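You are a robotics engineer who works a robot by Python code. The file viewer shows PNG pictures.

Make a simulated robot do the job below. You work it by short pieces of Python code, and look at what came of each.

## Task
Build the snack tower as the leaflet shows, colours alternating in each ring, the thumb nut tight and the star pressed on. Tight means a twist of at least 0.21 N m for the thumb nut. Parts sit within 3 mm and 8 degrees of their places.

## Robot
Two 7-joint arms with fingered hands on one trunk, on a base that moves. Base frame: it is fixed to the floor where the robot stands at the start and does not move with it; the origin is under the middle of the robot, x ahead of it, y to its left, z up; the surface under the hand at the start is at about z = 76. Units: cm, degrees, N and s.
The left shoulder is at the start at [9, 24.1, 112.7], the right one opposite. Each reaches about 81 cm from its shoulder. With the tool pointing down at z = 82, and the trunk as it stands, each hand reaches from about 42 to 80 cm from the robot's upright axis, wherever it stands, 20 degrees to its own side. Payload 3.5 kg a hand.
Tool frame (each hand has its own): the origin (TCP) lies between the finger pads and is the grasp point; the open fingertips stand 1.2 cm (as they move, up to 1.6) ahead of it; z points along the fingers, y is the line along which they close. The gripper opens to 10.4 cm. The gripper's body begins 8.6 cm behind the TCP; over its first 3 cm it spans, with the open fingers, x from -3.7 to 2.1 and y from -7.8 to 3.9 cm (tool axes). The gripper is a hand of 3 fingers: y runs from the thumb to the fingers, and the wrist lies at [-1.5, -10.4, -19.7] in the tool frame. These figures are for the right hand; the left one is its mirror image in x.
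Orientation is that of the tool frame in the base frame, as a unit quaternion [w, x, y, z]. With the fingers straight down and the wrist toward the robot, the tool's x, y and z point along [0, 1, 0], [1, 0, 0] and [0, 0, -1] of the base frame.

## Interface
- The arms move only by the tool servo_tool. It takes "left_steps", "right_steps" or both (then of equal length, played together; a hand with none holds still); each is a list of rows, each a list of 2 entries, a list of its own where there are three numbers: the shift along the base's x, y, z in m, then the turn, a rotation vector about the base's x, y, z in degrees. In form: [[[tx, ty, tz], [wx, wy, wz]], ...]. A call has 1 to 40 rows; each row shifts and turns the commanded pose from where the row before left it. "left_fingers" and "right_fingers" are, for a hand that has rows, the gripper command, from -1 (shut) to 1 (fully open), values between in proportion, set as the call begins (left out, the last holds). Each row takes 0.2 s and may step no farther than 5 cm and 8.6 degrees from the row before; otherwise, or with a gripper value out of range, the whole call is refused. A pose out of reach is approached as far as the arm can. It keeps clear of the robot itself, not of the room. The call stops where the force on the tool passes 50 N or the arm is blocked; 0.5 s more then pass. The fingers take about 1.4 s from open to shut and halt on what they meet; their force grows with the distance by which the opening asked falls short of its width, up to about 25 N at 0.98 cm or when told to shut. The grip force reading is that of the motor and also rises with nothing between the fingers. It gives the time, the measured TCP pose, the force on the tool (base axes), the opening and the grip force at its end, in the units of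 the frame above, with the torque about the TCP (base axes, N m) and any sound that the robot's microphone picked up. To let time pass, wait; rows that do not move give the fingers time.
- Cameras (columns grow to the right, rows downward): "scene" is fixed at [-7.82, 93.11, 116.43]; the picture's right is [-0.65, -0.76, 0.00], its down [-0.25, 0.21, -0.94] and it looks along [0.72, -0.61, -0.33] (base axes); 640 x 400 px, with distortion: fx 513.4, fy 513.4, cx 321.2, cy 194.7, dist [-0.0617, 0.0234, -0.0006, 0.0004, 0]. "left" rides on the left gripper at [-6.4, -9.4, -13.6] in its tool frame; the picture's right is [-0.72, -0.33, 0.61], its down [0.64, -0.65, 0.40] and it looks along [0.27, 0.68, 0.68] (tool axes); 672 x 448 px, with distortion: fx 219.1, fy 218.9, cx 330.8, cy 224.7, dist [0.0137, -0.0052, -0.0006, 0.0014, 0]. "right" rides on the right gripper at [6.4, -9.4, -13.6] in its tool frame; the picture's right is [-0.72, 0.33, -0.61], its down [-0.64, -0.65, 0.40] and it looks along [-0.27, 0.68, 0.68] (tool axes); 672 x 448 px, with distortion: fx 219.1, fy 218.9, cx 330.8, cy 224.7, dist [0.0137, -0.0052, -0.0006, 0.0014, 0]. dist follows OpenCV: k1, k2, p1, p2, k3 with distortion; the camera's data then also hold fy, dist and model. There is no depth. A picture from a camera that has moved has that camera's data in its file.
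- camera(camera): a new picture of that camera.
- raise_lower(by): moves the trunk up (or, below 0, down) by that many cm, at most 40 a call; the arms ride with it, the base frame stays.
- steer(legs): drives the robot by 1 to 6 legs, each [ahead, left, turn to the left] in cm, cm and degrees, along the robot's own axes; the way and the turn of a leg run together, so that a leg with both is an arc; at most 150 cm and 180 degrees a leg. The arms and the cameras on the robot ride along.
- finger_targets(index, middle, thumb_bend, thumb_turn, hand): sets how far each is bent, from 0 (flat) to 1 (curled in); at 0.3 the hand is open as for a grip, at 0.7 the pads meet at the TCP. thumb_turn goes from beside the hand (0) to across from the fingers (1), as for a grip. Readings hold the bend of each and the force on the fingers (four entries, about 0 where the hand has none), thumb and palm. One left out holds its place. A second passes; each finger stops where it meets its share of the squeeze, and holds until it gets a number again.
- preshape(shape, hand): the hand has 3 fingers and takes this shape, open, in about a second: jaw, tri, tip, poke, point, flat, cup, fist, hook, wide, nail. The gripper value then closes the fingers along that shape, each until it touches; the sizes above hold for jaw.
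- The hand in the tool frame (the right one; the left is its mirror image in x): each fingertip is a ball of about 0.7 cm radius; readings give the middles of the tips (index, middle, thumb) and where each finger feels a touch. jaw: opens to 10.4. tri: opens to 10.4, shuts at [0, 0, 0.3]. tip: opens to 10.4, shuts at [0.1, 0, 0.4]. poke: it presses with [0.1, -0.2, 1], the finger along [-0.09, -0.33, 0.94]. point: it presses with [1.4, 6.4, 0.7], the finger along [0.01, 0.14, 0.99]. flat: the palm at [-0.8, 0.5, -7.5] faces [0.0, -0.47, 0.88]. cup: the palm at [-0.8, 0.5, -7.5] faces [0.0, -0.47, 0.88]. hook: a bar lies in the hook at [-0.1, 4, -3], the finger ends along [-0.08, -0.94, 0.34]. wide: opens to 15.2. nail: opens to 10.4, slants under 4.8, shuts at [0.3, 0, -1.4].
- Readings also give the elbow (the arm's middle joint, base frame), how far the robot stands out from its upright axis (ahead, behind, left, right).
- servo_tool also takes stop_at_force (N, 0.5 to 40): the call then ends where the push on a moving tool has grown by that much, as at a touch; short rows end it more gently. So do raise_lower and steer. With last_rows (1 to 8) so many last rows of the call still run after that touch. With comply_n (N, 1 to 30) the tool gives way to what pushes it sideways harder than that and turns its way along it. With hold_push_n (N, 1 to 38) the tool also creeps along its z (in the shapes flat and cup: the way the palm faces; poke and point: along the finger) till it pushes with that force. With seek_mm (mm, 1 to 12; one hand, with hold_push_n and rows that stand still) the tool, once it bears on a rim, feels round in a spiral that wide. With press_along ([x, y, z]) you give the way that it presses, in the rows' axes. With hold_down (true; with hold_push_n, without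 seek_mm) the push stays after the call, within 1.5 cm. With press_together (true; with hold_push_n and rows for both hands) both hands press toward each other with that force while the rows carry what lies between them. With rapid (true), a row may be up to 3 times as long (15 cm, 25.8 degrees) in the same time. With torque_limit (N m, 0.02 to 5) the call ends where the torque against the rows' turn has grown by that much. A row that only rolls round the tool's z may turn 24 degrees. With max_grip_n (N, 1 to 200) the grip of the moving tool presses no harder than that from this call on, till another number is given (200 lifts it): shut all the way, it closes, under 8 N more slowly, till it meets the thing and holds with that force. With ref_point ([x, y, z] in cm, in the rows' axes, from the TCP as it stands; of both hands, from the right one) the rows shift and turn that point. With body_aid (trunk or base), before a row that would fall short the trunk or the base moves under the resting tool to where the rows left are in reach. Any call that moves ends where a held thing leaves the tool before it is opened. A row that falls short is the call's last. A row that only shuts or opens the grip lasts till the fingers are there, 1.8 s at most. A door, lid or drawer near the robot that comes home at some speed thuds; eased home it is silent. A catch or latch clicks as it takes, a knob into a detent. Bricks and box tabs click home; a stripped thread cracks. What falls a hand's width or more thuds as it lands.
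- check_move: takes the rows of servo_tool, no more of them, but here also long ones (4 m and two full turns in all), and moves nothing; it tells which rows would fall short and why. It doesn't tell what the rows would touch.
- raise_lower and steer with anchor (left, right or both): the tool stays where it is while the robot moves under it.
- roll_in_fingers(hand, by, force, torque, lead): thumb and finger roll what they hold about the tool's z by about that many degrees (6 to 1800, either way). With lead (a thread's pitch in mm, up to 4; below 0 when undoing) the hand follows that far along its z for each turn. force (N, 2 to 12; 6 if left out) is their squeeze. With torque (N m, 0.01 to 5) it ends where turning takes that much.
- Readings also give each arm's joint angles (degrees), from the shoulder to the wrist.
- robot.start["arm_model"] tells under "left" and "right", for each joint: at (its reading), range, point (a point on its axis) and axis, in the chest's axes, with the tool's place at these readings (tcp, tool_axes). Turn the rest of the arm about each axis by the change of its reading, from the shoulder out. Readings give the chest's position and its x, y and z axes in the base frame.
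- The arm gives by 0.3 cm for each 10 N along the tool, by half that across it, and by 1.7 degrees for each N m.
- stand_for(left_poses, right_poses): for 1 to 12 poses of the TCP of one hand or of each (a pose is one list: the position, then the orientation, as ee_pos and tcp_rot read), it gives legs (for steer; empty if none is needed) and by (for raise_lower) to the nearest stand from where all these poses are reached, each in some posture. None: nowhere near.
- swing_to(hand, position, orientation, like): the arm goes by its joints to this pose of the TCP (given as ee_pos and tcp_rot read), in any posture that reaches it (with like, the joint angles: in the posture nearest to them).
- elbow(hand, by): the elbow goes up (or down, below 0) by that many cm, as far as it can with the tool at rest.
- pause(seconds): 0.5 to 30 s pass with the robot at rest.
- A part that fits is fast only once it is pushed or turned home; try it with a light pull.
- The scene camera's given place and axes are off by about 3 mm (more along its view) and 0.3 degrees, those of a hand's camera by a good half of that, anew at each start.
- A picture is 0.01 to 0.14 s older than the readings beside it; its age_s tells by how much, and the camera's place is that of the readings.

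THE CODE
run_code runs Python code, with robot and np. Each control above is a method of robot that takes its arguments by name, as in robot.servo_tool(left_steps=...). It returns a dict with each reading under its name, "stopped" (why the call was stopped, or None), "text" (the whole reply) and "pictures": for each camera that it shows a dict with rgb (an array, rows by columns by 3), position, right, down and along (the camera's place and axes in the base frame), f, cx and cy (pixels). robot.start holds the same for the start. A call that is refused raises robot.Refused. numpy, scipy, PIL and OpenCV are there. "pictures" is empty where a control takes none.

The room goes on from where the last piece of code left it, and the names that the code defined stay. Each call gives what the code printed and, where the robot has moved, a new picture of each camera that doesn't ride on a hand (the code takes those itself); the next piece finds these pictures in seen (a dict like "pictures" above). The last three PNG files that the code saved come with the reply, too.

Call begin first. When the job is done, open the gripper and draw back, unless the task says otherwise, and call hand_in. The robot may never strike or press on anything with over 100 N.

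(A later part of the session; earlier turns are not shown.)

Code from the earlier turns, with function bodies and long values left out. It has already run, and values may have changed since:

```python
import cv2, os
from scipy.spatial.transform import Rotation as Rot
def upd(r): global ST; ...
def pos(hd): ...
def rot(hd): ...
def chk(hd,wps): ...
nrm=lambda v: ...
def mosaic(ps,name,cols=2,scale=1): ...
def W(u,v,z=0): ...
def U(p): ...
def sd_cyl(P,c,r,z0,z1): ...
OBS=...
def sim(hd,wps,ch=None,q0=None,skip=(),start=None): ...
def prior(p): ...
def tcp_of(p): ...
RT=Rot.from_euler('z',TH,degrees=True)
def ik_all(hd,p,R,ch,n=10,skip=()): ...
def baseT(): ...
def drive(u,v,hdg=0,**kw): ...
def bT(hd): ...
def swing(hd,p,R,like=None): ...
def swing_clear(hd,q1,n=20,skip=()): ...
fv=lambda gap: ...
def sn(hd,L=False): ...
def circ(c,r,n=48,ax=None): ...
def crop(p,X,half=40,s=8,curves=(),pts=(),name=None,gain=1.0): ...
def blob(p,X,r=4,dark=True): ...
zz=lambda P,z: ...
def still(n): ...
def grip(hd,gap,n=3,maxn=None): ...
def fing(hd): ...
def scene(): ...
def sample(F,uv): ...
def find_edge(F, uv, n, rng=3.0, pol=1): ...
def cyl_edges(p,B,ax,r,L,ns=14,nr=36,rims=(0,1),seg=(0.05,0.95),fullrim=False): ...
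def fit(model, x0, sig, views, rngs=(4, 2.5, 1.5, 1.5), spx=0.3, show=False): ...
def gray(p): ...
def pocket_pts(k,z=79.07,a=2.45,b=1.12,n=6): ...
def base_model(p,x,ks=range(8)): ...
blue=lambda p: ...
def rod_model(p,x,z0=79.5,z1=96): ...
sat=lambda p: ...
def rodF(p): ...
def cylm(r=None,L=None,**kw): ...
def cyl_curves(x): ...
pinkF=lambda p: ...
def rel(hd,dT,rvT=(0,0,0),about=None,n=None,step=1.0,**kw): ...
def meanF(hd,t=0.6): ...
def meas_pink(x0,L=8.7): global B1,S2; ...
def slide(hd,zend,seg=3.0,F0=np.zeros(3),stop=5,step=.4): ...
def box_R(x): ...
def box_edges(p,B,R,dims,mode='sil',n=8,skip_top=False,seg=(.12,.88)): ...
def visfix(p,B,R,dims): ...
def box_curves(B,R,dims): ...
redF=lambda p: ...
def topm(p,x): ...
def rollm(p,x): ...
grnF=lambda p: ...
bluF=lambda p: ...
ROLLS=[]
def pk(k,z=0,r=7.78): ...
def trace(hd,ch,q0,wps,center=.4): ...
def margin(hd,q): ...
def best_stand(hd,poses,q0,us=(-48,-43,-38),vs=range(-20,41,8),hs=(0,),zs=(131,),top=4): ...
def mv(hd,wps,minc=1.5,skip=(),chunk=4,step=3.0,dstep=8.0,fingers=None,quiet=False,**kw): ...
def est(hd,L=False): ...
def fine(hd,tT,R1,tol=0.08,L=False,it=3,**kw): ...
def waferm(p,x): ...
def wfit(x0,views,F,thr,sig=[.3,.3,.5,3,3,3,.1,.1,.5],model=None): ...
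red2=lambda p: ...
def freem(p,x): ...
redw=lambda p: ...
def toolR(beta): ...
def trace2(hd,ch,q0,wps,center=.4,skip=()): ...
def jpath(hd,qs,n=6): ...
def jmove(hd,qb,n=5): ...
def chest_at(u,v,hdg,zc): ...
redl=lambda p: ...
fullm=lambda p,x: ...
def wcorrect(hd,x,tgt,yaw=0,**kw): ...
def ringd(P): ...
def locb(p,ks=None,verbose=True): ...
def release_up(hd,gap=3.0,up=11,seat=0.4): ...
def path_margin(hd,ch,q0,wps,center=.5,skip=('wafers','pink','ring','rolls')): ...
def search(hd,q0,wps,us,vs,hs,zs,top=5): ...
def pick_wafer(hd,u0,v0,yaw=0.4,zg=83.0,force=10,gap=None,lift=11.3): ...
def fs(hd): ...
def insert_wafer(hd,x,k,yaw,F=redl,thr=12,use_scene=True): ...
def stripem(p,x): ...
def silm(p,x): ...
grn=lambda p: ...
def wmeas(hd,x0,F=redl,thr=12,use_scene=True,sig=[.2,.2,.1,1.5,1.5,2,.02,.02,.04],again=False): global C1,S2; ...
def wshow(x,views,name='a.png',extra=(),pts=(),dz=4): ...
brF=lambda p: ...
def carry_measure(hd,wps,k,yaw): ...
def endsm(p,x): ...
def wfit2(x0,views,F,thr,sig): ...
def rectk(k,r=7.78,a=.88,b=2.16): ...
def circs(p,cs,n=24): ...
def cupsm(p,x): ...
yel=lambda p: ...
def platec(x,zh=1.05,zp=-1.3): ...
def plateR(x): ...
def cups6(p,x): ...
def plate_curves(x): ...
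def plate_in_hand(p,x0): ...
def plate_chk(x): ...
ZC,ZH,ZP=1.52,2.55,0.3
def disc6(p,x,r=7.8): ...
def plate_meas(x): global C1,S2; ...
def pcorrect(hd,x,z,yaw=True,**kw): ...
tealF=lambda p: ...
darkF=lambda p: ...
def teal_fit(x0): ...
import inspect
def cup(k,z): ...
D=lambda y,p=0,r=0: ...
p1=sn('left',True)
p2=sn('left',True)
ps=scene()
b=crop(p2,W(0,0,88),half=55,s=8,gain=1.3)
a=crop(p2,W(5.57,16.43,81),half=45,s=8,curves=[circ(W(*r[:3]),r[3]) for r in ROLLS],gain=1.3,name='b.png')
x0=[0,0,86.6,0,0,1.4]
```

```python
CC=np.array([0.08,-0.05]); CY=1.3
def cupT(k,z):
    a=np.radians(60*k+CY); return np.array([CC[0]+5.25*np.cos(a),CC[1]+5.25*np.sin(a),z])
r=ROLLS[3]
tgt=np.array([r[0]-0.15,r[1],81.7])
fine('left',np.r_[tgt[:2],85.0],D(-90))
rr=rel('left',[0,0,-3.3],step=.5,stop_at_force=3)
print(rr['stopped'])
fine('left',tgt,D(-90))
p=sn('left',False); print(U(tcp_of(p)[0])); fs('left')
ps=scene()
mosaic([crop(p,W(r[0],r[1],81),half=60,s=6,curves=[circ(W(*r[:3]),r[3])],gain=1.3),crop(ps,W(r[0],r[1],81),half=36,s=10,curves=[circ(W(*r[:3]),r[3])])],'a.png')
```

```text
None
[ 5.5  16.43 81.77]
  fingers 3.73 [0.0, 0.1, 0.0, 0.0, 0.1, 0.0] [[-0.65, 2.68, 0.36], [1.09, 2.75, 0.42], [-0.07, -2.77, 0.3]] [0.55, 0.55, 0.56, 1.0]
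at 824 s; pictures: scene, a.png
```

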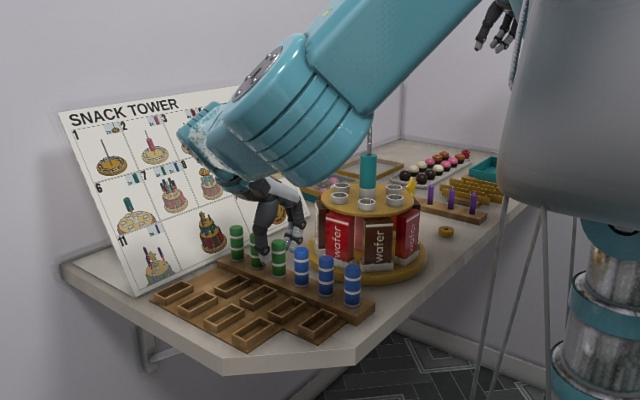

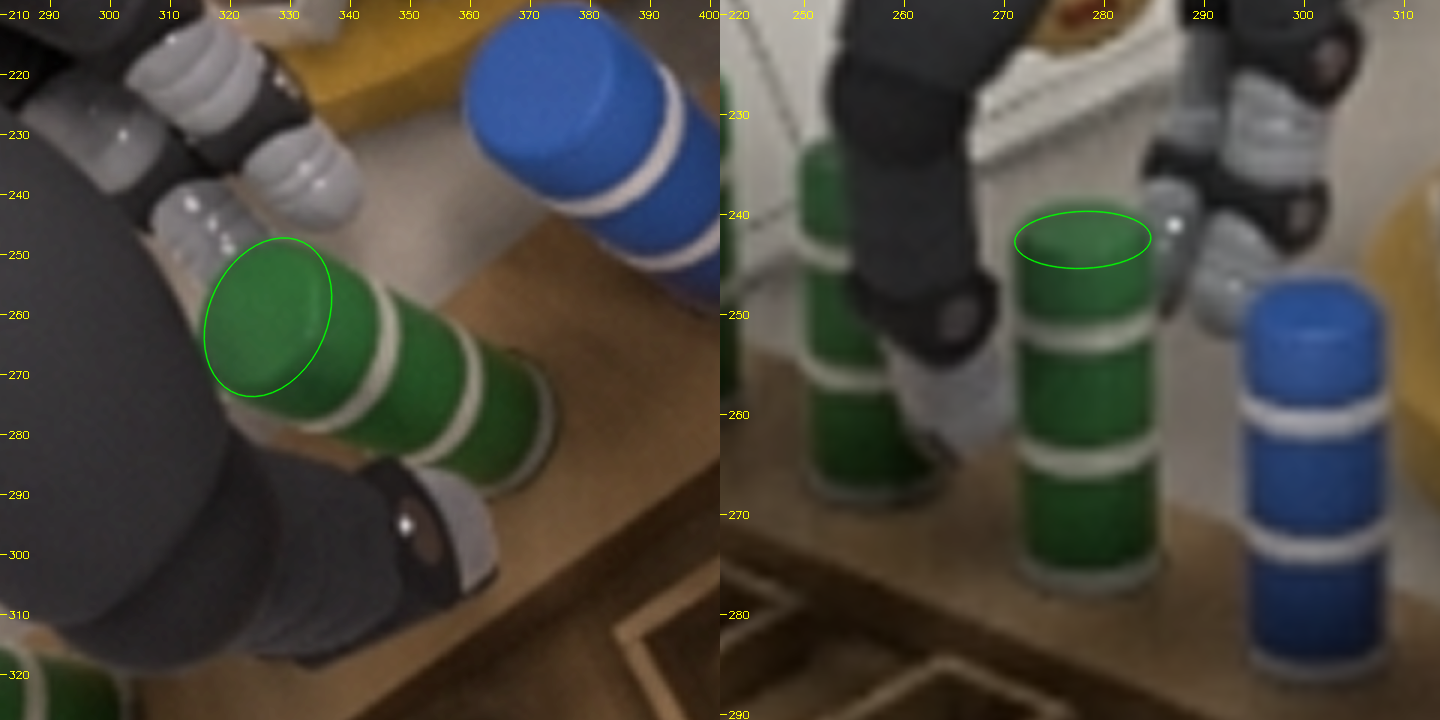

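```python
F0=meanF('left',0.5); print(F0)
grip('left',None,n=6,maxn=8)
fs('left'); print(meanF('left',0.5)-F0)
p=sn('left',False); print(U(tcp_of(p)[0]))
rr=rel('left',[0,0,2.5],step=.3,stop_at_force=5); print(rr['stopped']); fs('left')
rr=rel('left',[0,0,3],step=.8); fs('left')
p3=sn('left',False); t=U(tcp_of(p3)[0]); print(t)
ps=scene()
mosaic([crop(p3,W(t[0],t[1],t[2]-2),half=60,s=6,gain=1.3),crop(ps,W(t[0],t[1],t[2]-2),half=36,s=10)],'a.png')
```

```text
[ 0.06  0.36 -0.17]
  fingers 1.24 [4.1, 1.6, 0.0, 0.1, 6.1, 0.0] [[-0.64, 1.41, 0.37], [1.17, 1.27, 0.4], [-0.02, -1.67, 0.29]] [0.65, 0.65, 0.65, 1.0]
[-0.03 -0.29  0.11]
[ 5.49 16.43 81.78]
None
  fingers 1.22 [6.6, 3.0, 0.0, 0.0, 8.0, 0.1] [[-0.56, 1.26, 0.39], [1.12, 1.39, 0.39], [0.07, -1.57, 0.31]] [0.65, 0.65, 0.65, 1.0]
  fingers 1.22 [6.5, 2.9, 0.0, 0.0, 8.1, 0.0] [[-0.56, 1.26, 0.39], [1.12, 1.39, 0.39], [0.07, -1.57, 0.31]] [0.65, 0.65, 0.65, 1.0]
[ 5.39 16.46 87.15]
at 831 s; pictures: scene, a.png
```

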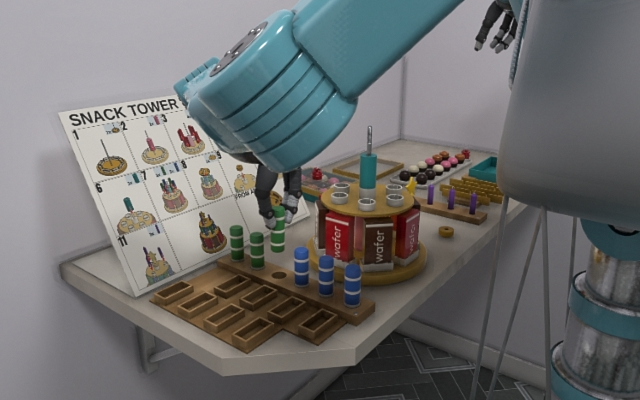

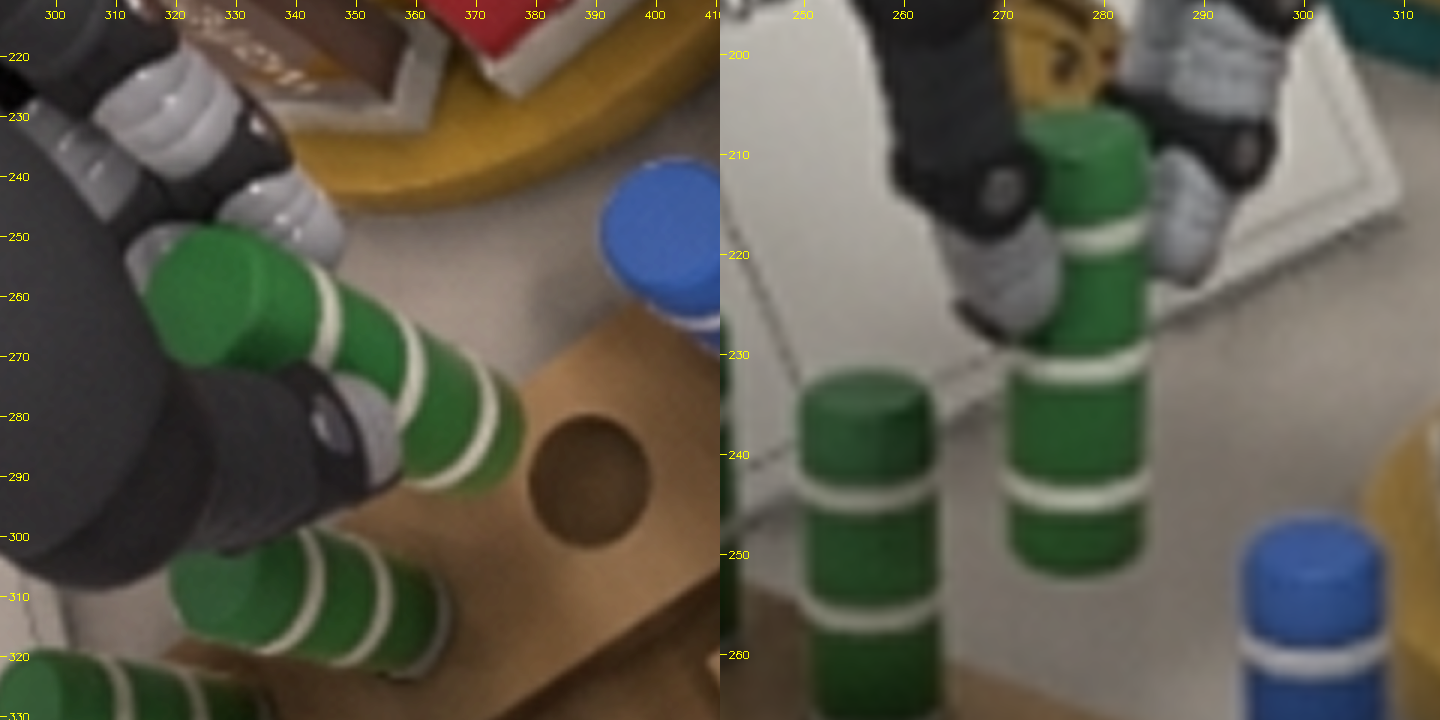

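```python
def gF(p):
    a=p['rgb'].astype(np.float32); return cv2.GaussianBlur(a[...,1]-np.maximum(a[...,0],a[...,2]),(0,0),0.5)
def bF(p):
    a=p['rgb'].astype(np.float32); return cv2.GaussianBlur(a[...,2]-np.maximum(a[...,0],a[...,1]),(0,0),0.5)
def roll_fit(ph,ps,F,x0,sig=[.3,.3,.3,3,3,.03,.1],extra=(),name='a.png',useS=True,half=55):
    vs=[(ph,F(ph),5,1)]+([(ps,F(ps),5,1)] if useS else [])
    x=fit(cylm(),x0,sig,vs,rngs=(3,2,1.5,1.5))
    c=W(x[0],x[1],x[2]+x[6]*0.3)
    cur=list(cyl_curves(x))+list(extra)
    if name: mosaic([crop(ph,c,half=half,s=660//(2*half),curves=cur,gain=1.3),crop(ps,c,half=33,s=10,curves=cur)],name)
    return x
x=roll_fit(p3,ps,gF,[t[0]+0.1,t[1],t[2]-5.4,0,0,1.03,6.8],sig=[.3,.3,.3,3,3,.05,.3])
print(np.round(x,2),fit.info,np.round(fit.sd,2),'rel',np.round(x[:3]-t,2))
```

```text
[ 5.53 16.74 82.23 -2.01  0.44  1.01  6.8 ] ([41, 53], 0.21) [0.02 0.02 0.02 0.23 0.34 0.01 0.03] rel [ 0.14  0.28 -4.92]
at 831 s; pictures: a.png
```

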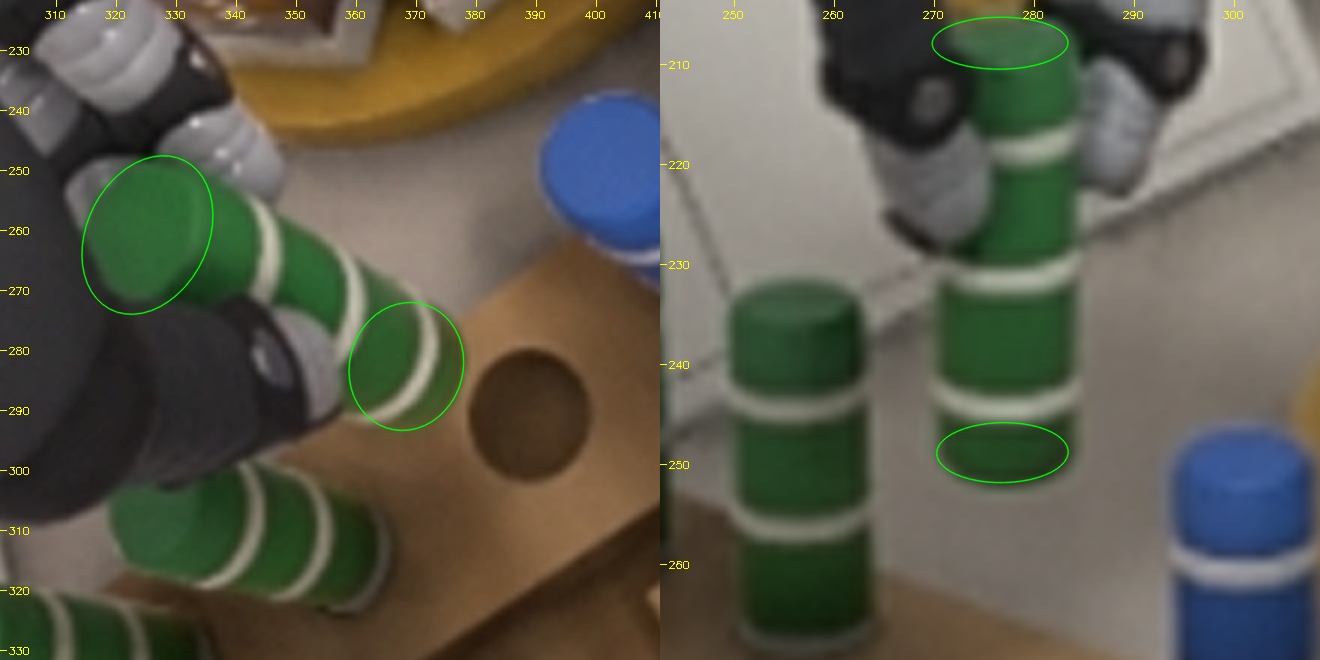

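```python
def wF(p):
    a=p['rgb'].astype(np.float32); return cv2.GaussianBlur(a.min(2),(0,0),0.5)
def _ax(x):
    ax=RT.apply(nrm(np.array([x[3]/57.3,x[4]/57.3,1.0]))); return W(x[0],x[1],x[2]),ax
def bandm(p,x):
    # x: u,v,z of middle band, tilts, r side, band spacing, band r
    C,ax=_ax(x); X=[];T=[];O=[]
    for k in (-1,0,1):
        c=C+ax*k*x[6]; d=np.array(p['position'])-c; e1=nrm(d-ax*(d@ax)); e2=np.cross(ax,e1)
        for t in np.radians(np.linspace(-70,70,13)):
            o=e1*np.cos(t)+e2*np.sin(t); X.append(c+x[7]*o); T.append(-e1*np.sin(t)+e2*np.cos(t)); O.append(o)
    return np.array(X),np.array(T),np.array(O)
def sidem(p,x):
    C,ax=_ax(x); X=[];T=[];O=[]
    for h in (-2.9,-2.7,-2.5,-1.45,-1.2,-0.95,-0.7,-0.5,0.5,0.7,0.95,1.2,1.45,2.5,2.7,2.9):
        c=C+ax*h; d=np.array(p['position'])-c; dp=d-ax*(d@ax); e1=nrm(dp); e2=np.cross(ax,e1)
        a=np.arccos(min(1,x[5]/np.linalg.norm(dp)))
        for s in (-1,1):
            o=e1*np.cos(a)+s*e2*np.sin(a); X.append(c+x[5]*o); T.append(ax); O.append(o)
    return np.array(X),np.array(T),np.array(O)
def roll_curves(x):
    C,ax=_ax(x); return [circ(C+ax*k*x[6],x[7],ax=ax)[:] for k in (-1,0,1)]+[circ(C+ax*k*3.45,x[5],ax=ax) for k in (-1,1)]
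def rfit(pics,F,x0,sig):
    vs=[]
    for p in pics: vs+=[(p,wF(p),8,2,bandm),(p,F(p),5,1,sidem)]
    return fit(bandm,x0,sig,vs,rngs=(3,2,1.5,1.5))
for i in (0,1,2,4,5):
    r=ROLLS[i]
    x=rfit([p1,p2,ps] if i<3 else [p1,ps],bF if i<3 else gF,[r[0],r[1],79.7,0,0,1.02,1.95,1.05],[.3,.3,.3,1,1,.05,.1,.05])
    print(i,np.round(x,2),fit.info)
```

```text
0 [-8.18 16.45 79.92  0.12 -0.16  1.11  2.06  1.11] ([32, 32, 34, 26, 39, 32], 0.13)
1 [-3.59 16.43 79.93 -0.06 -0.34  1.11  2.04  1.12] ([29, 32, 33, 26, 39, 32], 0.15)
2 [ 1.   16.44 79.94 -0.42  0.14  1.08  2.1   1.11] ([28, 32, 35, 30, 39, 32], 0.16)
4 [10.15 16.48 79.9   0.17 -0.14  1.03  2.06  1.05] ([33, 32, 39, 26], 0.13)
5 [14.78 16.43 79.91  0.14  0.05  1.03  2.07  1.09] ([33, 32, 38, 26], 0.11)
at 831 s; pictures: none, as the robot has not moved
```

```python
def roll_meas(F,x0,L=True,extra=(),useS=True,name='a.png',sig=[.3,.3,.3,3,3,.02,.01,.02]):
    ph=sn('left',L); ps=scene(); tp,tR=tcp_of(ph)[:2]; t=U(tp)
    if x0 is None: x0=[t[0],t[1],t[2]-1.85,0,0]
    x=rfit([ph,ps] if useS else [ph],F,list(x0[:5])+[1.06,2.06,1.09],sig)
    C,ax=_ax(x); B=U(C-3.4*ax)
    roll_meas.rel=(tR.inv().apply(C-tp),tR.inv().apply(ax))
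    print('roll',np.round(x[:5],2),fit.info,'sd',np.round(fit.sd[:5],2),'bottom',np.round(B,2),'tcp',np.round(t,2),'tool',np.round(roll_meas.rel[0],2),np.round(roll_meas.rel[1][:2]*57.3,1))
    cur=roll_curves(x)+list(extra)
    mosaic([crop(ph,C-ax*1.5,half=55,s=6,curves=cur,gain=1.3),crop(ps,C-ax*1.5,half=33,s=10,curves=cur)],name)
    roll_meas.p=(ph,ps)
    return x,B
x,B=roll_meas(gF,None)
```

```text
loc n 59 med 0.49 corr [-0.11 -0.06  0.01  0.03 -0.05  0.07]
roll [ 5.59 16.48 85.43 -0.16 -1.99] ([30, 12, 37, 23], 0.16) sd [0.01 0.02 0.02 0.22 0.32] bottom [ 5.6  16.6  82.04] tcp [ 5.45 16.36 87.25] tool [ 0.14 -0.12  1.81] [-0.1  2. ]
at 832 s; pictures: scene, a.png
```

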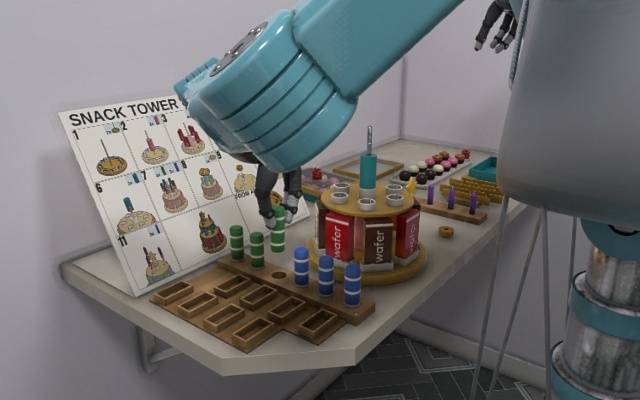

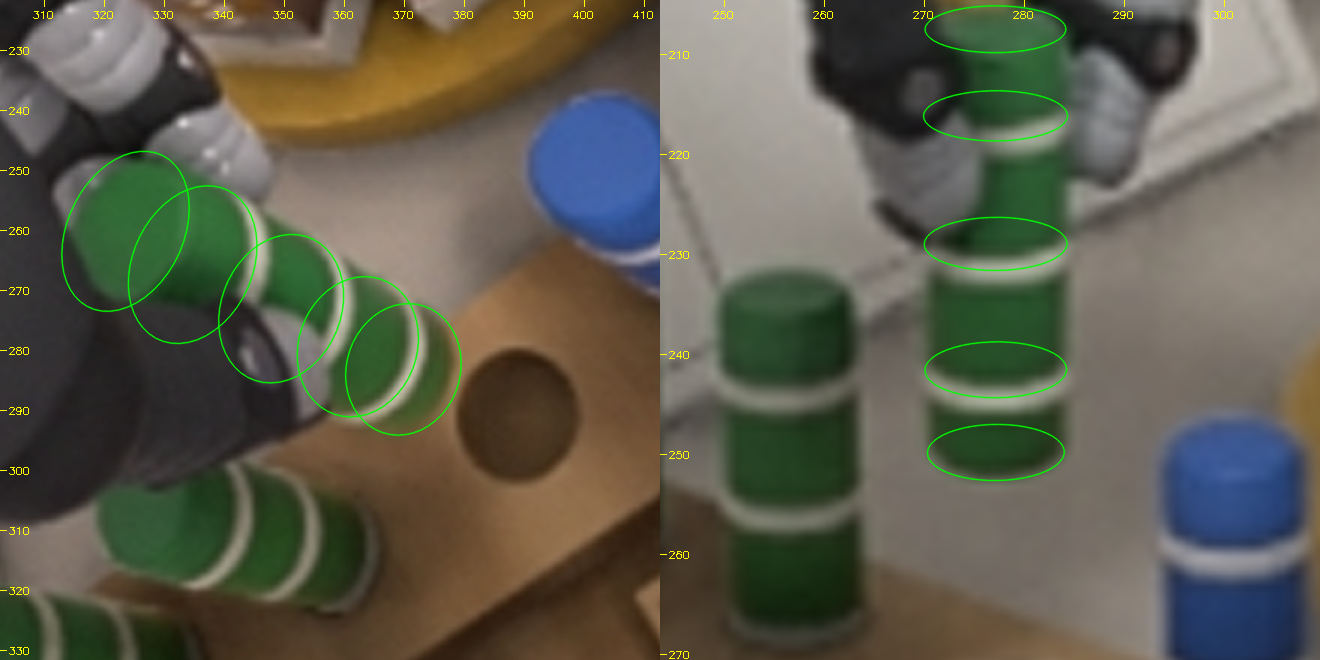

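```python
def hand_for(bottomT,yaw,relp=None):
    Ct,axt=relp or roll_meas.rel
    R0=D(yaw); a=R0.apply(axt); rv=np.cross(a,[0,0,1.]); R=Rot.from_rotvec(rv)*R0
    return W(*bottomT)+np.array([0,0,3.4])-R.apply(Ct),R
def cups_fit(ph,ps,ks):
    def m(p,x):
        return circs(p,[(W(x[0]+5.25*np.cos(np.radians(60*k+x[3])),x[1]+5.25*np.sin(np.radians(60*k+x[3])),x[2]),1.3) for k in ks],16)
    x=fit(m,[CC[0],CC[1],88.2,CY],[.2,.2,.05,1.5],[(ph,blue(ph),8,2),(ps,blue(ps),8,2)],rngs=(2,1.5,1.5))
    print('cups',np.round(x,2),fit.info); return x
k=0
pt,Rt=hand_for(cupT(k,90.5),-90)
t=U(pos('left'))
ok=mv('left',[(W(t[0],t[1],U(pt)[2]),Rt),(pt,Rt)],minc=0.8,step=2.0,skip=('rolls',))
fs('left')
pt,Rt=hand_for(cupT(k,89.0),-90)
fine('left',U(pt),Rt,stop_at_force=2.5)
x,B=roll_meas(gF,np.r_[cupT(k,92.4),0,0],extra=[circ(W(*cupT(j,88.2)),1.3) for j in range(6)])
print(cupT(k,88.2))
try: cups_fit(*roll_meas.p,[1,2,3,4,5,0])
except Exception as e: print('err',e)
```

```text
left T [ 5.   -0.21 95.74] yaw -89.9 z [-0.01 -0.03 -1.  ] F [-0.6, 0.4, -1.3] gap 1.23 gf 8.1 J [ 40.  28. -44.  97.  68. -73. -37.] elb [-11.  32. 110.] stop: None
   worst (3.2, 'rod', 'f1')
  fingers 1.23 [6.4, 2.9, 0.1, 0.2, 7.7, 0.0] [[-0.56, 1.26, 0.39], [1.12, 1.39, 0.39], [0.04, -1.62, 0.28]] [0.65, 0.65, 0.65, 1.0]
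loc n 148 med 0.36 corr [-0.05  0.01  0.03 -0.01 -0.01  0.07]
roll [ 5.45  0.   92.42 -0.16 -0.29] ([29, 16, 39, 23], 0.14) sd [0.01 0.02 0.02 0.22 0.34] bottom [ 5.46  0.02 89.02] tcp [ 5.27 -0.03 94.3 ] tool [ 0.19 -0.09  1.88] [-0.2  2.1]
[ 5.33  0.07 88.2 ]
cups [ 0.09 -0.04 88.24  1.27] ([83, 81], 0.26)
at 841 s; pictures: scene, a.png
```

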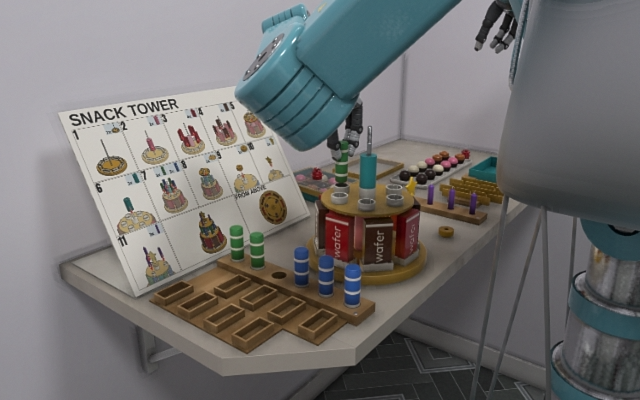

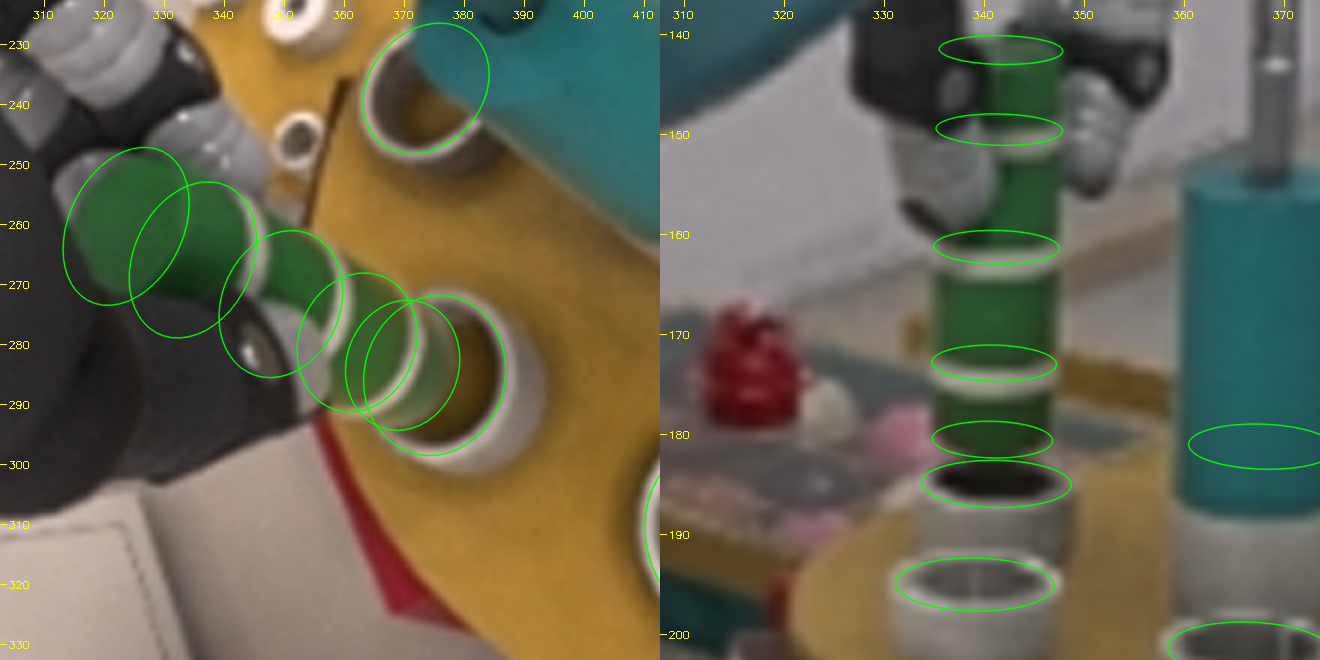

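```python
def bottom_now():
    ph=sn('left',False); tp,tR=tcp_of(ph)[:2]
    Ct,axt=roll_meas.rel
    return U(tp+tR.apply(Ct)-3.4*tR.apply(axt))
def align(tgt,tol=0.05,it=4):
    for i in range(it):
        B=bottom_now(); e=np.array(tgt)-B; print('   err',np.round(e,2))
        if np.hypot(*e[:2])<tol and abs(e[2])<0.15: break
        rr=rel('left',e,n=2,stop_at_force=2.5)
        if rr['stopped']: print(rr['stopped']); return False
    return True
def insert(zb=86.9):
    F0=meanF('left',0.5); B=bottom_now()
    rr=rel('left',[0,0,zb-B[2]-0.4],step=.1,stop_at_force=2.5)
    B=bottom_now(); F=meanF('left',0.5)-F0
    print('   insert',bool(rr['stopped']),'bottom',np.round(B,2),'F',np.round(F,1)); fs('left')
    return B,F
align(cupT(0,88.6))
B,F=insert()
x,B=roll_meas(gF,np.r_[B[:2],B[2]+3.4,0,0],L=False,extra=[circ(W(*cupT(j,88.2)),1.3) for j in range(6)])
```

```text
err [-0.07  0.03 -0.41]
   err [-0.13 -0.22  0.04]
   err [ 0.1   0.07 -0.03]
   err [-0.1   0.11 -0.06]
   insert True bottom [ 5.22  0.11 86.95] F [ 0.3 -0.1  1.3]
  fingers 1.25 [6.5, 3.0, 0.0, 0.1, 8.1, 0.0] [[-0.56, 1.26, 0.39], [1.12, 1.39, 0.39], [0.04, -1.62, 0.28]] [0.65, 0.65, 0.65, 1.0]
roll [ 5.16  0.14 90.47  0.44 -0.08] ([29, 12, 36, 21], 0.15) sd [0.01 0.02 0.02 0.24 0.35] bottom [ 5.14  0.15 87.07] tcp [ 5.02  0.05 92.24] tool [ 0.14 -0.14  1.77] [0.4 1.9]
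at 852 s; pictures: scene, a.png
```

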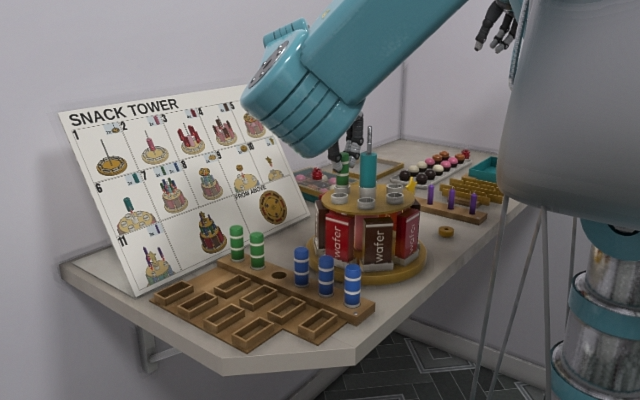

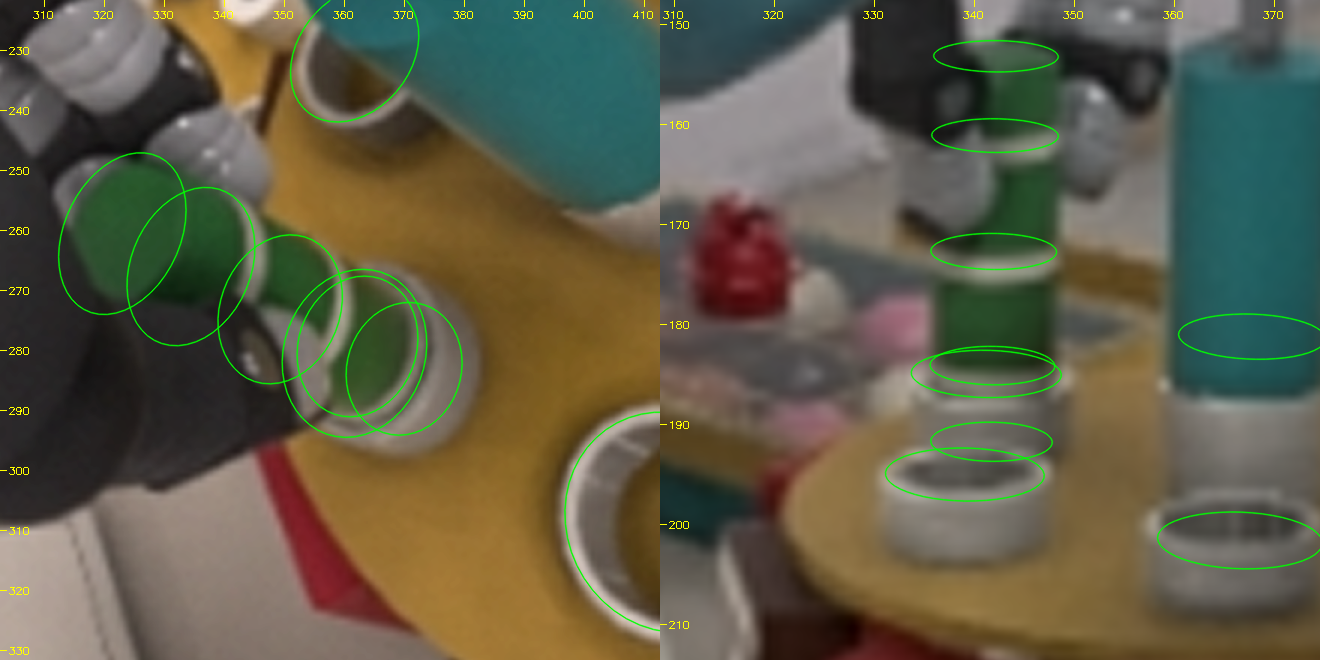

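```python
grip('left',3.4,n=4); fs('left')
rr=rel('left',[0,0,4],step=.6,stop_at_force=3); print(rr['stopped'])
rr=rel('left',[0,2,2.5],step=1.2)
ph=sn('left',True); ps=scene()
xc=cups_fit(ph,ps,[1,2,3,4,5])
x=rfit([ph,ps],gF,[*cupT(0,90.4),0,0,1.06,2.06,1.09],[.3,.3,.3,3,3,.02,.01,.02]); print(np.round(x,2),fit.info)
mosaic([crop(ph,W(1,0,89),half=66,s=5,gain=1.3),crop(ps,W(0,0,89),half=55,s=6)],'a.png')
```

```text
fingers 3.06 [0.0, 0.0, 0.1, 0.0, 0.0, 0.0] [[-0.63, 2.4, 0.54], [1.09, 2.37, 0.41], [0.03, -2.43, 0.32]] [0.56, 0.57, 0.58, 1.0]
None
loc n 207 med 0.31 corr [-0.02 -0.04 -0.06 -0.01  0.03  0.03]
cups [-0.   -0.04 88.24  0.44] ([74, 67], 0.23)
[ 5.21  0.04 90.57  0.06 -0.25  1.05  2.06  1.09] ([39, 26, 37, 26], 0.12)
at 858 s; pictures: scene, a.png
```

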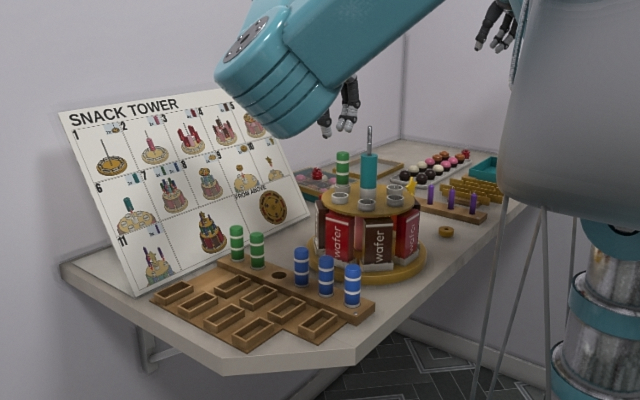

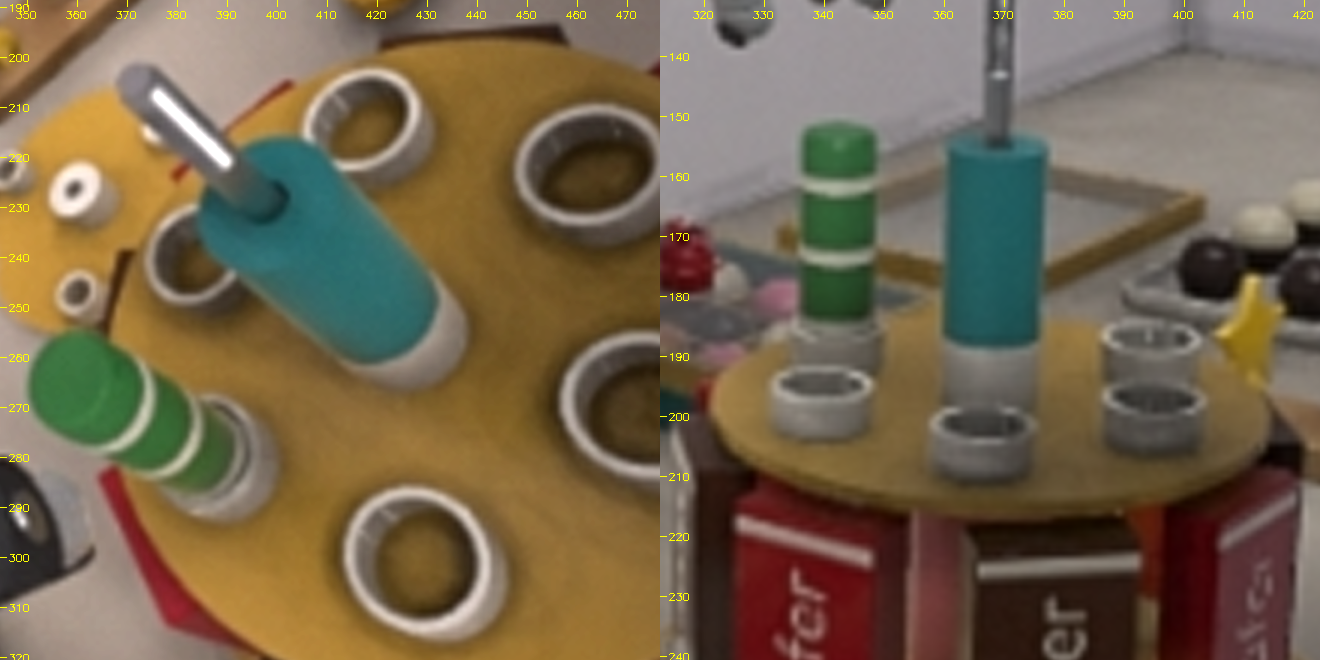

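```python
CC=xc[:2].copy(); CY=xc[3]
PLACED=[0]
def sd_placed(P):
    return np.min([sd_cyl(P,cupT(k,0)[:2],1.1,87,94.1) for k in PLACED],axis=0)
OBS['r2']=sd_placed
def pick_roll(i,F):
    r=ROLLS[i]; t=U(pos('left'))
    tgt=np.array([r[0]-0.12,r[1]-0.02,81.75])
    wps=[]
    if t[1]<11: wps.append((W(t[0]+(tgt[0]-t[0])*0.3,13,max(t[2],99)),D(-90)))
    wps+=[(W(tgt[0],tgt[1],92),D(-90)),(W(tgt[0],tgt[1],85.5),D(-90))]
    if not mv('left',wps,minc=0.8,fingers=fv(4.0),skip=('rolls',),quiet=True): return None
    sn('left',True)
    fine('left',np.r_[tgt[:2],85.0],D(-90),tol=0.12)
    rr=rel('left',[0,0,-3.25],step=.5,stop_at_force=3)
    if rr['stopped']: print(rr['stopped']); return None
    fine('left',tgt,D(-90),tol=0.1)
    print('at',np.round(est('left')[0],2),'tgt',np.round(tgt,2))
    F0=meanF('left',0.5)
    grip('left',None,n=7,maxn=8); fs('left'); dF=meanF('left',0.5)-F0; print('dF',np.round(dF,1))
    if np.hypot(*dF[:2])>3 or ST['left_finger_gap']<0.8: return None
    rr=rel('left',[0,0,2.5],step=.3,stop_at_force=5)
    if rr['stopped']: print(rr['stopped']); return None
    rel('left',[0,0,3],step=.8); fs('left')
    return roll_meas(F,None)
t=U(pos('left')); print(t)
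res=pick_roll(4,gF)
```

```text
[ 5.2   1.97 98.6 ]
loc n 39 med 0.42 corr [-0.08 -0.05 -0.04  0.01 -0.01 -0.02]
at [10.08 16.51 81.75] tgt [10.05 16.39 81.75]
  fingers 1.34 [4.3, 1.6, 0.0, 0.1, 5.9, 0.0] [[-0.56, 1.27, 0.4], [1.13, 1.32, 0.49], [-0.03, -1.64, 0.34]] [0.65, 0.65, 0.64, 1.0]
dF [-0.3  0.2  0.4]
  fingers 1.34 [5.2, 1.6, 0.0, 0.0, 7.6, 0.0] [[-0.62, 1.24, 0.55], [1.12, 1.25, 0.35], [0.16, -1.74, 0.26]] [0.65, 0.65, 0.63, 1.0]
loc n 61 med 0.48 corr [-0.09 -0.06  0.03  0.04 -0.04  0.04]
roll [10.24 16.45 85.38  0.01 -2.89] ([29, 12, 38, 22], 0.14) sd [0.01 0.02 0.02 0.23 0.32] bottom [10.24 16.62 81.99] tcp [10.06 16.25 87.22] tool [ 0.18 -0.2   1.84] [0.1 3.1]
at 876 s; pictures: scene, a.png
```

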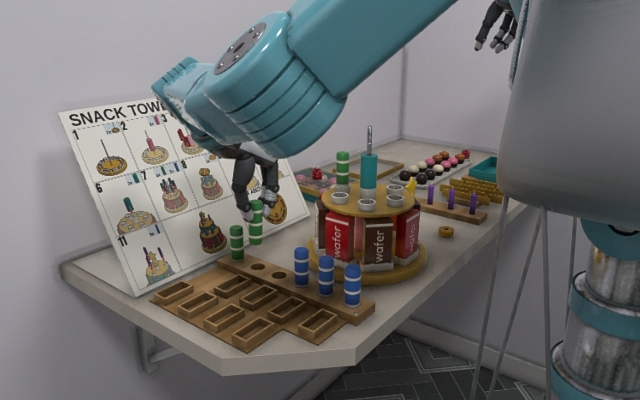

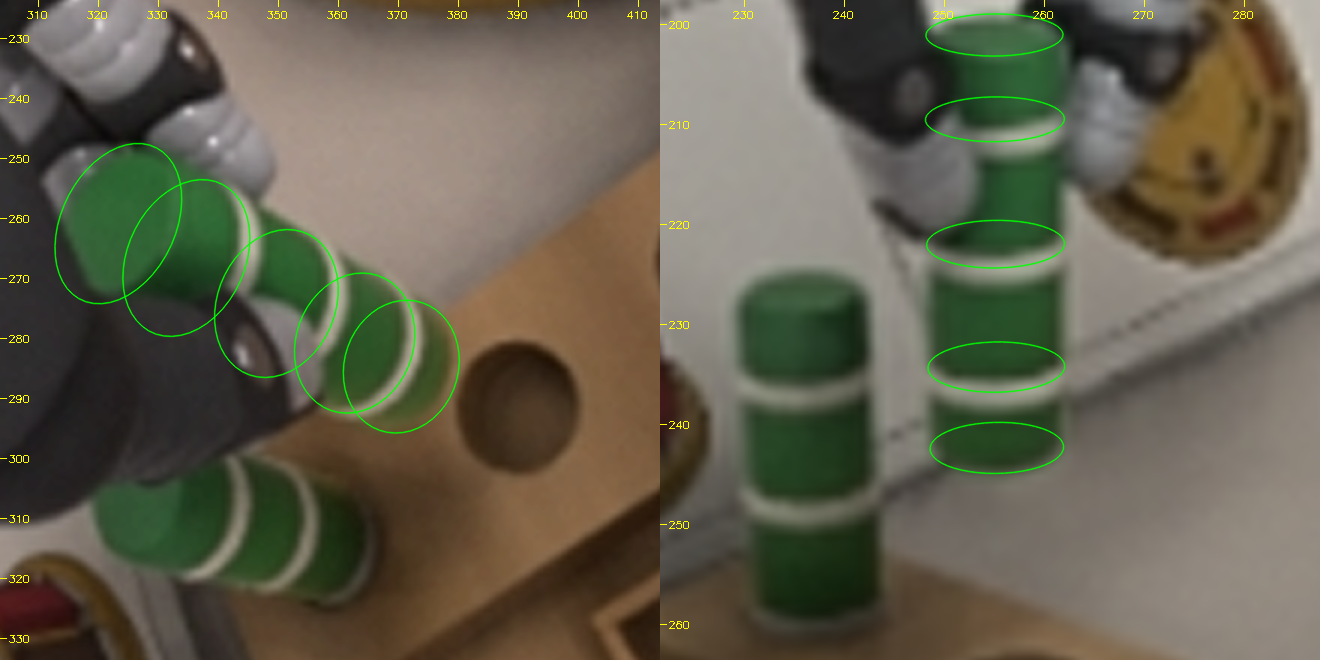

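```python
def hover_roll(k,yaw,F,via=()):
    global CC,CY
    pt,Rt=hand_for(cupT(k,90.8),yaw); z=U(pt)[2]
    t=U(pos('left'))
    wps=[(W(t[0],t[1],z),rot('left'))]+[(W(u,v,z+dz),D(y)) for u,v,dz,y in via]+[(pt,Rt)]
    print(sim('left',wps,skip=('rolls',)))
    if not mv('left',wps,minc=0.5,step=2.2,dstep=7,skip=('rolls',)): return None
    fs('left')
    pt,Rt=hand_for(cupT(k,89.0),yaw)
    fine('left',U(pt),Rt,stop_at_force=2.5,tol=0.15)
    x,B=roll_meas(F,np.r_[cupT(k,92.4),0,0],extra=[circ(W(*cupT(j,88.22)),1.3) for j in range(6)])
    xc=cups_fit(*roll_meas.p,[j for j in range(6) if j not in PLACED])
    print('cup',np.round(cupT(k,88.2),2))
    return x,B,xc
res=hover_roll(4,-30,gF,via=[(-5,12,0,-70),(-10,3,0,-50),(-8,-4,0,-30)])
```

```text
((3.4, 'rod', 'f1'), np.float64(0.08), array([ 17.,  11., -48., 124.,  -3., -90.,  31.]))
NOT MOVED left hand would fall short: row 10, 11 (row 10: the arm would meet the robot's body; short by 3.0 cm and 8.0 degrees; another posture of the arm reaches the last pose; with body_aid the robot looks for a place from which the rows are in reach)
at 876 s; pictures: scene
```

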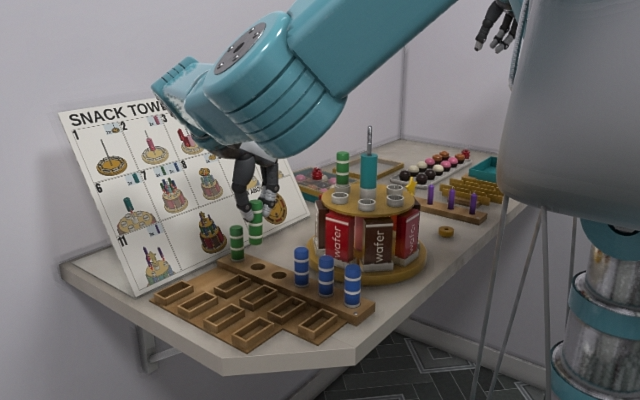

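```python
t=U(pos('left'))
for k,yaw,via in [(4,-45,[(-5,12,0,-90),(-9,3,0,-80),(-8,-4,0,-70)]),(4,-60,[(-5,12,0,-90),(-9,3,0,-80),(-8,-4,0,-70)]),(2,-140,[(2,12,0,-120)]),(1,-35,[(5,12,0,-50)]),(3,-90,[(-5,12,0,-90),(-8,4,0,-90)])]:
    pt,Rt=hand_for(cupT(k,90.8),yaw); z=U(pt)[2]
    wps=[(W(t[0],t[1],z),rot('left'))]+[(W(u,v,z+dz),D(y)) for u,v,dz,y in via]+[(pt,Rt),(pt-[0,0,4],Rt),(pt+[0,0,3],Rt)]
    print(k,yaw,sim('left',wps,skip=('rolls',)),chk('left',wps).split('\n')[0])
```

```text
4 -45 ((2.0, 'rod', 'palm'), np.float64(0.0), array([ 23.,  15., -45., 127.,  14., -90.,  20.])) every row is in reach
4 -60 ((1.3, 'rod', 'palm2'), np.float64(0.0), array([ 27.,  19., -44., 125.,  29., -84.,   9.])) every row is in reach
2 -140 ((1.9, 'rod', 'palm'), np.float64(0.0), array([ 45.,  30., -46.,  99.,  91., -99., -74.])) every row is in reach
1 -35 ((0.5, 'r2', 'f1'), np.float64(0.0), array([ 24.,  30., -37., 129.,  23., -84.,  27.])) every row is in reach
3 -90 ((1.9, 'rod', 'palm'), np.float64(0.0), array([ 30.,  32., -43., 124.,  60., -78., -20.])) every row is in reach
at 876 s; pictures: scene
```

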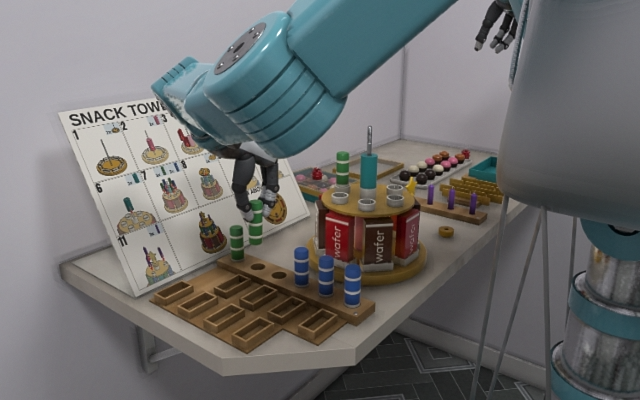

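```python
res=hover_roll(4,-45,gF,via=[(-5,12,0,-90),(-9,3,0,-80),(-8,-4,0,-70)])
```

```text
((3.5, 'rod', 'th1'), np.float64(0.0), array([ 20.,  16., -46., 124.,  12., -84.,  20.]))
left T [-2.6  -4.8  95.92] yaw -44.9 z [ 0.04 -0.04 -1.  ] F [0.2, 0.6, 0.4] gap 1.34 gf 7.8 J [ 21.  16. -47. 124.  12. -84.  21.] elb [-20.  28. 103.] stop: None
   worst (3.5, 'rod', 'th1')
  fingers 1.34 [5.9, 3.4, 0.1, 0.0, 8.2, 0.0] [[-0.61, 1.26, 0.42], [1.1, 1.32, 0.35], [0.09, -1.7, 0.29]] [0.66, 0.66, 0.63, 1.0]
loc n 190 med 0.34 corr [-0.06 -0.01 -0.09 -0.04 -0.06  0.05]
roll [-2.5  -4.52 92.36 -0.08  0.84] ([28, 17, 0, 0], 0.12) sd [0.14 0.04 0.2  0.66 0.31] bottom [-2.49 -4.57 88.96] tcp [-2.68 -4.7  94.34] tool [ 0.26 -0.1   1.98] [0.5 2.4]
cups [ 0.04  0.   88.14  0.43] ([59, 27], 0.26)
cup [-2.59 -4.6  88.2 ]
at 887 s; pictures: scene, a.png
```

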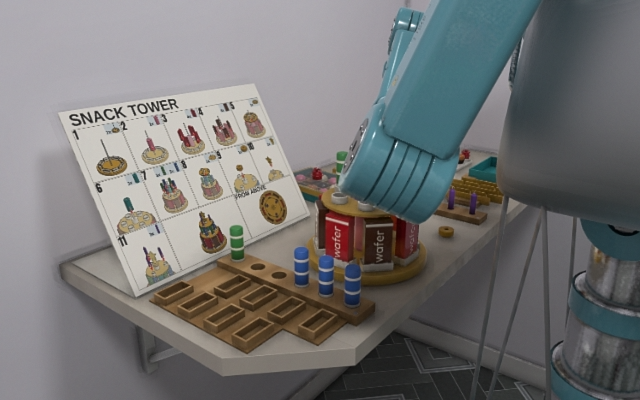

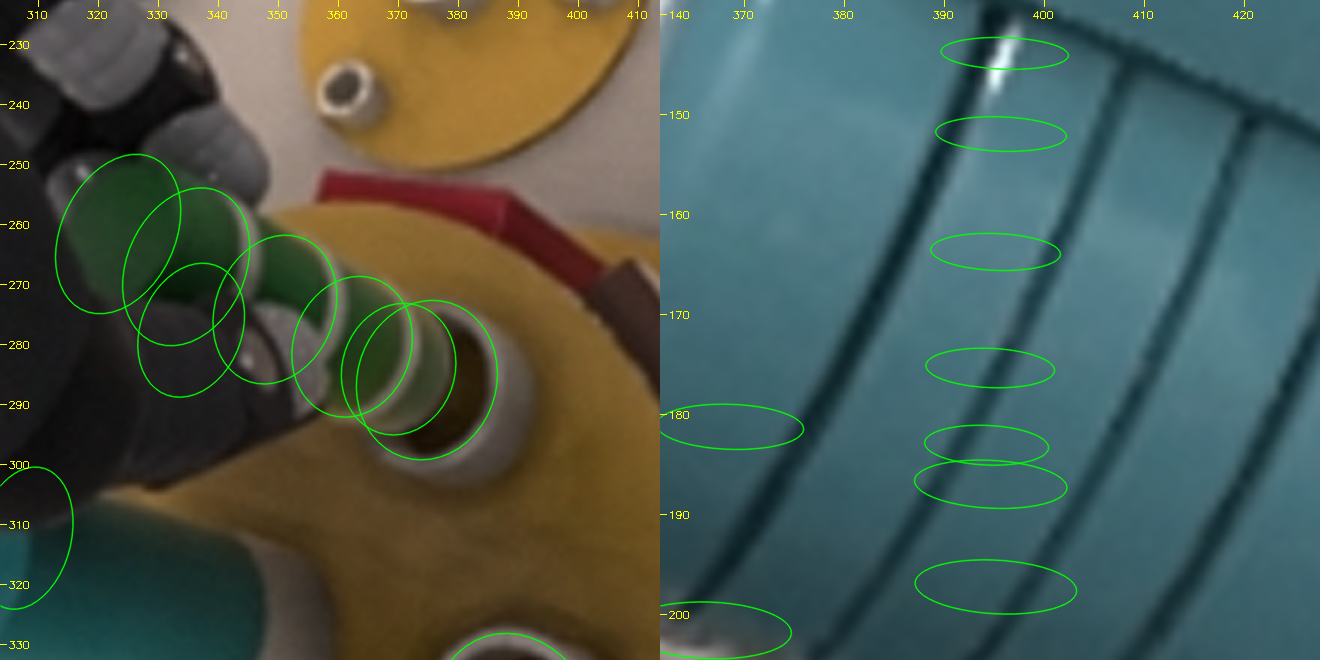

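```python
roll_meas.rel=(np.array([0.19,-0.19,1.84]),nrm(np.array([0.3/57.3,2.8/57.3,-1])))
align(cupT(4,88.6),tol=0.08,it=3)
B,F=insert()
ph=sn('left',False)
crop(ph,W(*B)+[0,0,2],half=55,s=6,gain=1.6,name='a.png')
```

```text
err [ 0.03 -0.01 -0.39]
   err [ 0.03 -0.05 -0.08]
   insert True bottom [-2.59 -4.53 86.95] F [0.  0.  1.2]
  fingers 1.37 [6.0, 3.6, 0.1, 0.1, 8.5, 0.0] [[-0.61, 1.26, 0.42], [1.1, 1.32, 0.35], [0.11, -1.76, 0.3]] [0.66, 0.66, 0.64, 1.0]
at 896 s; pictures: scene, a.png
```

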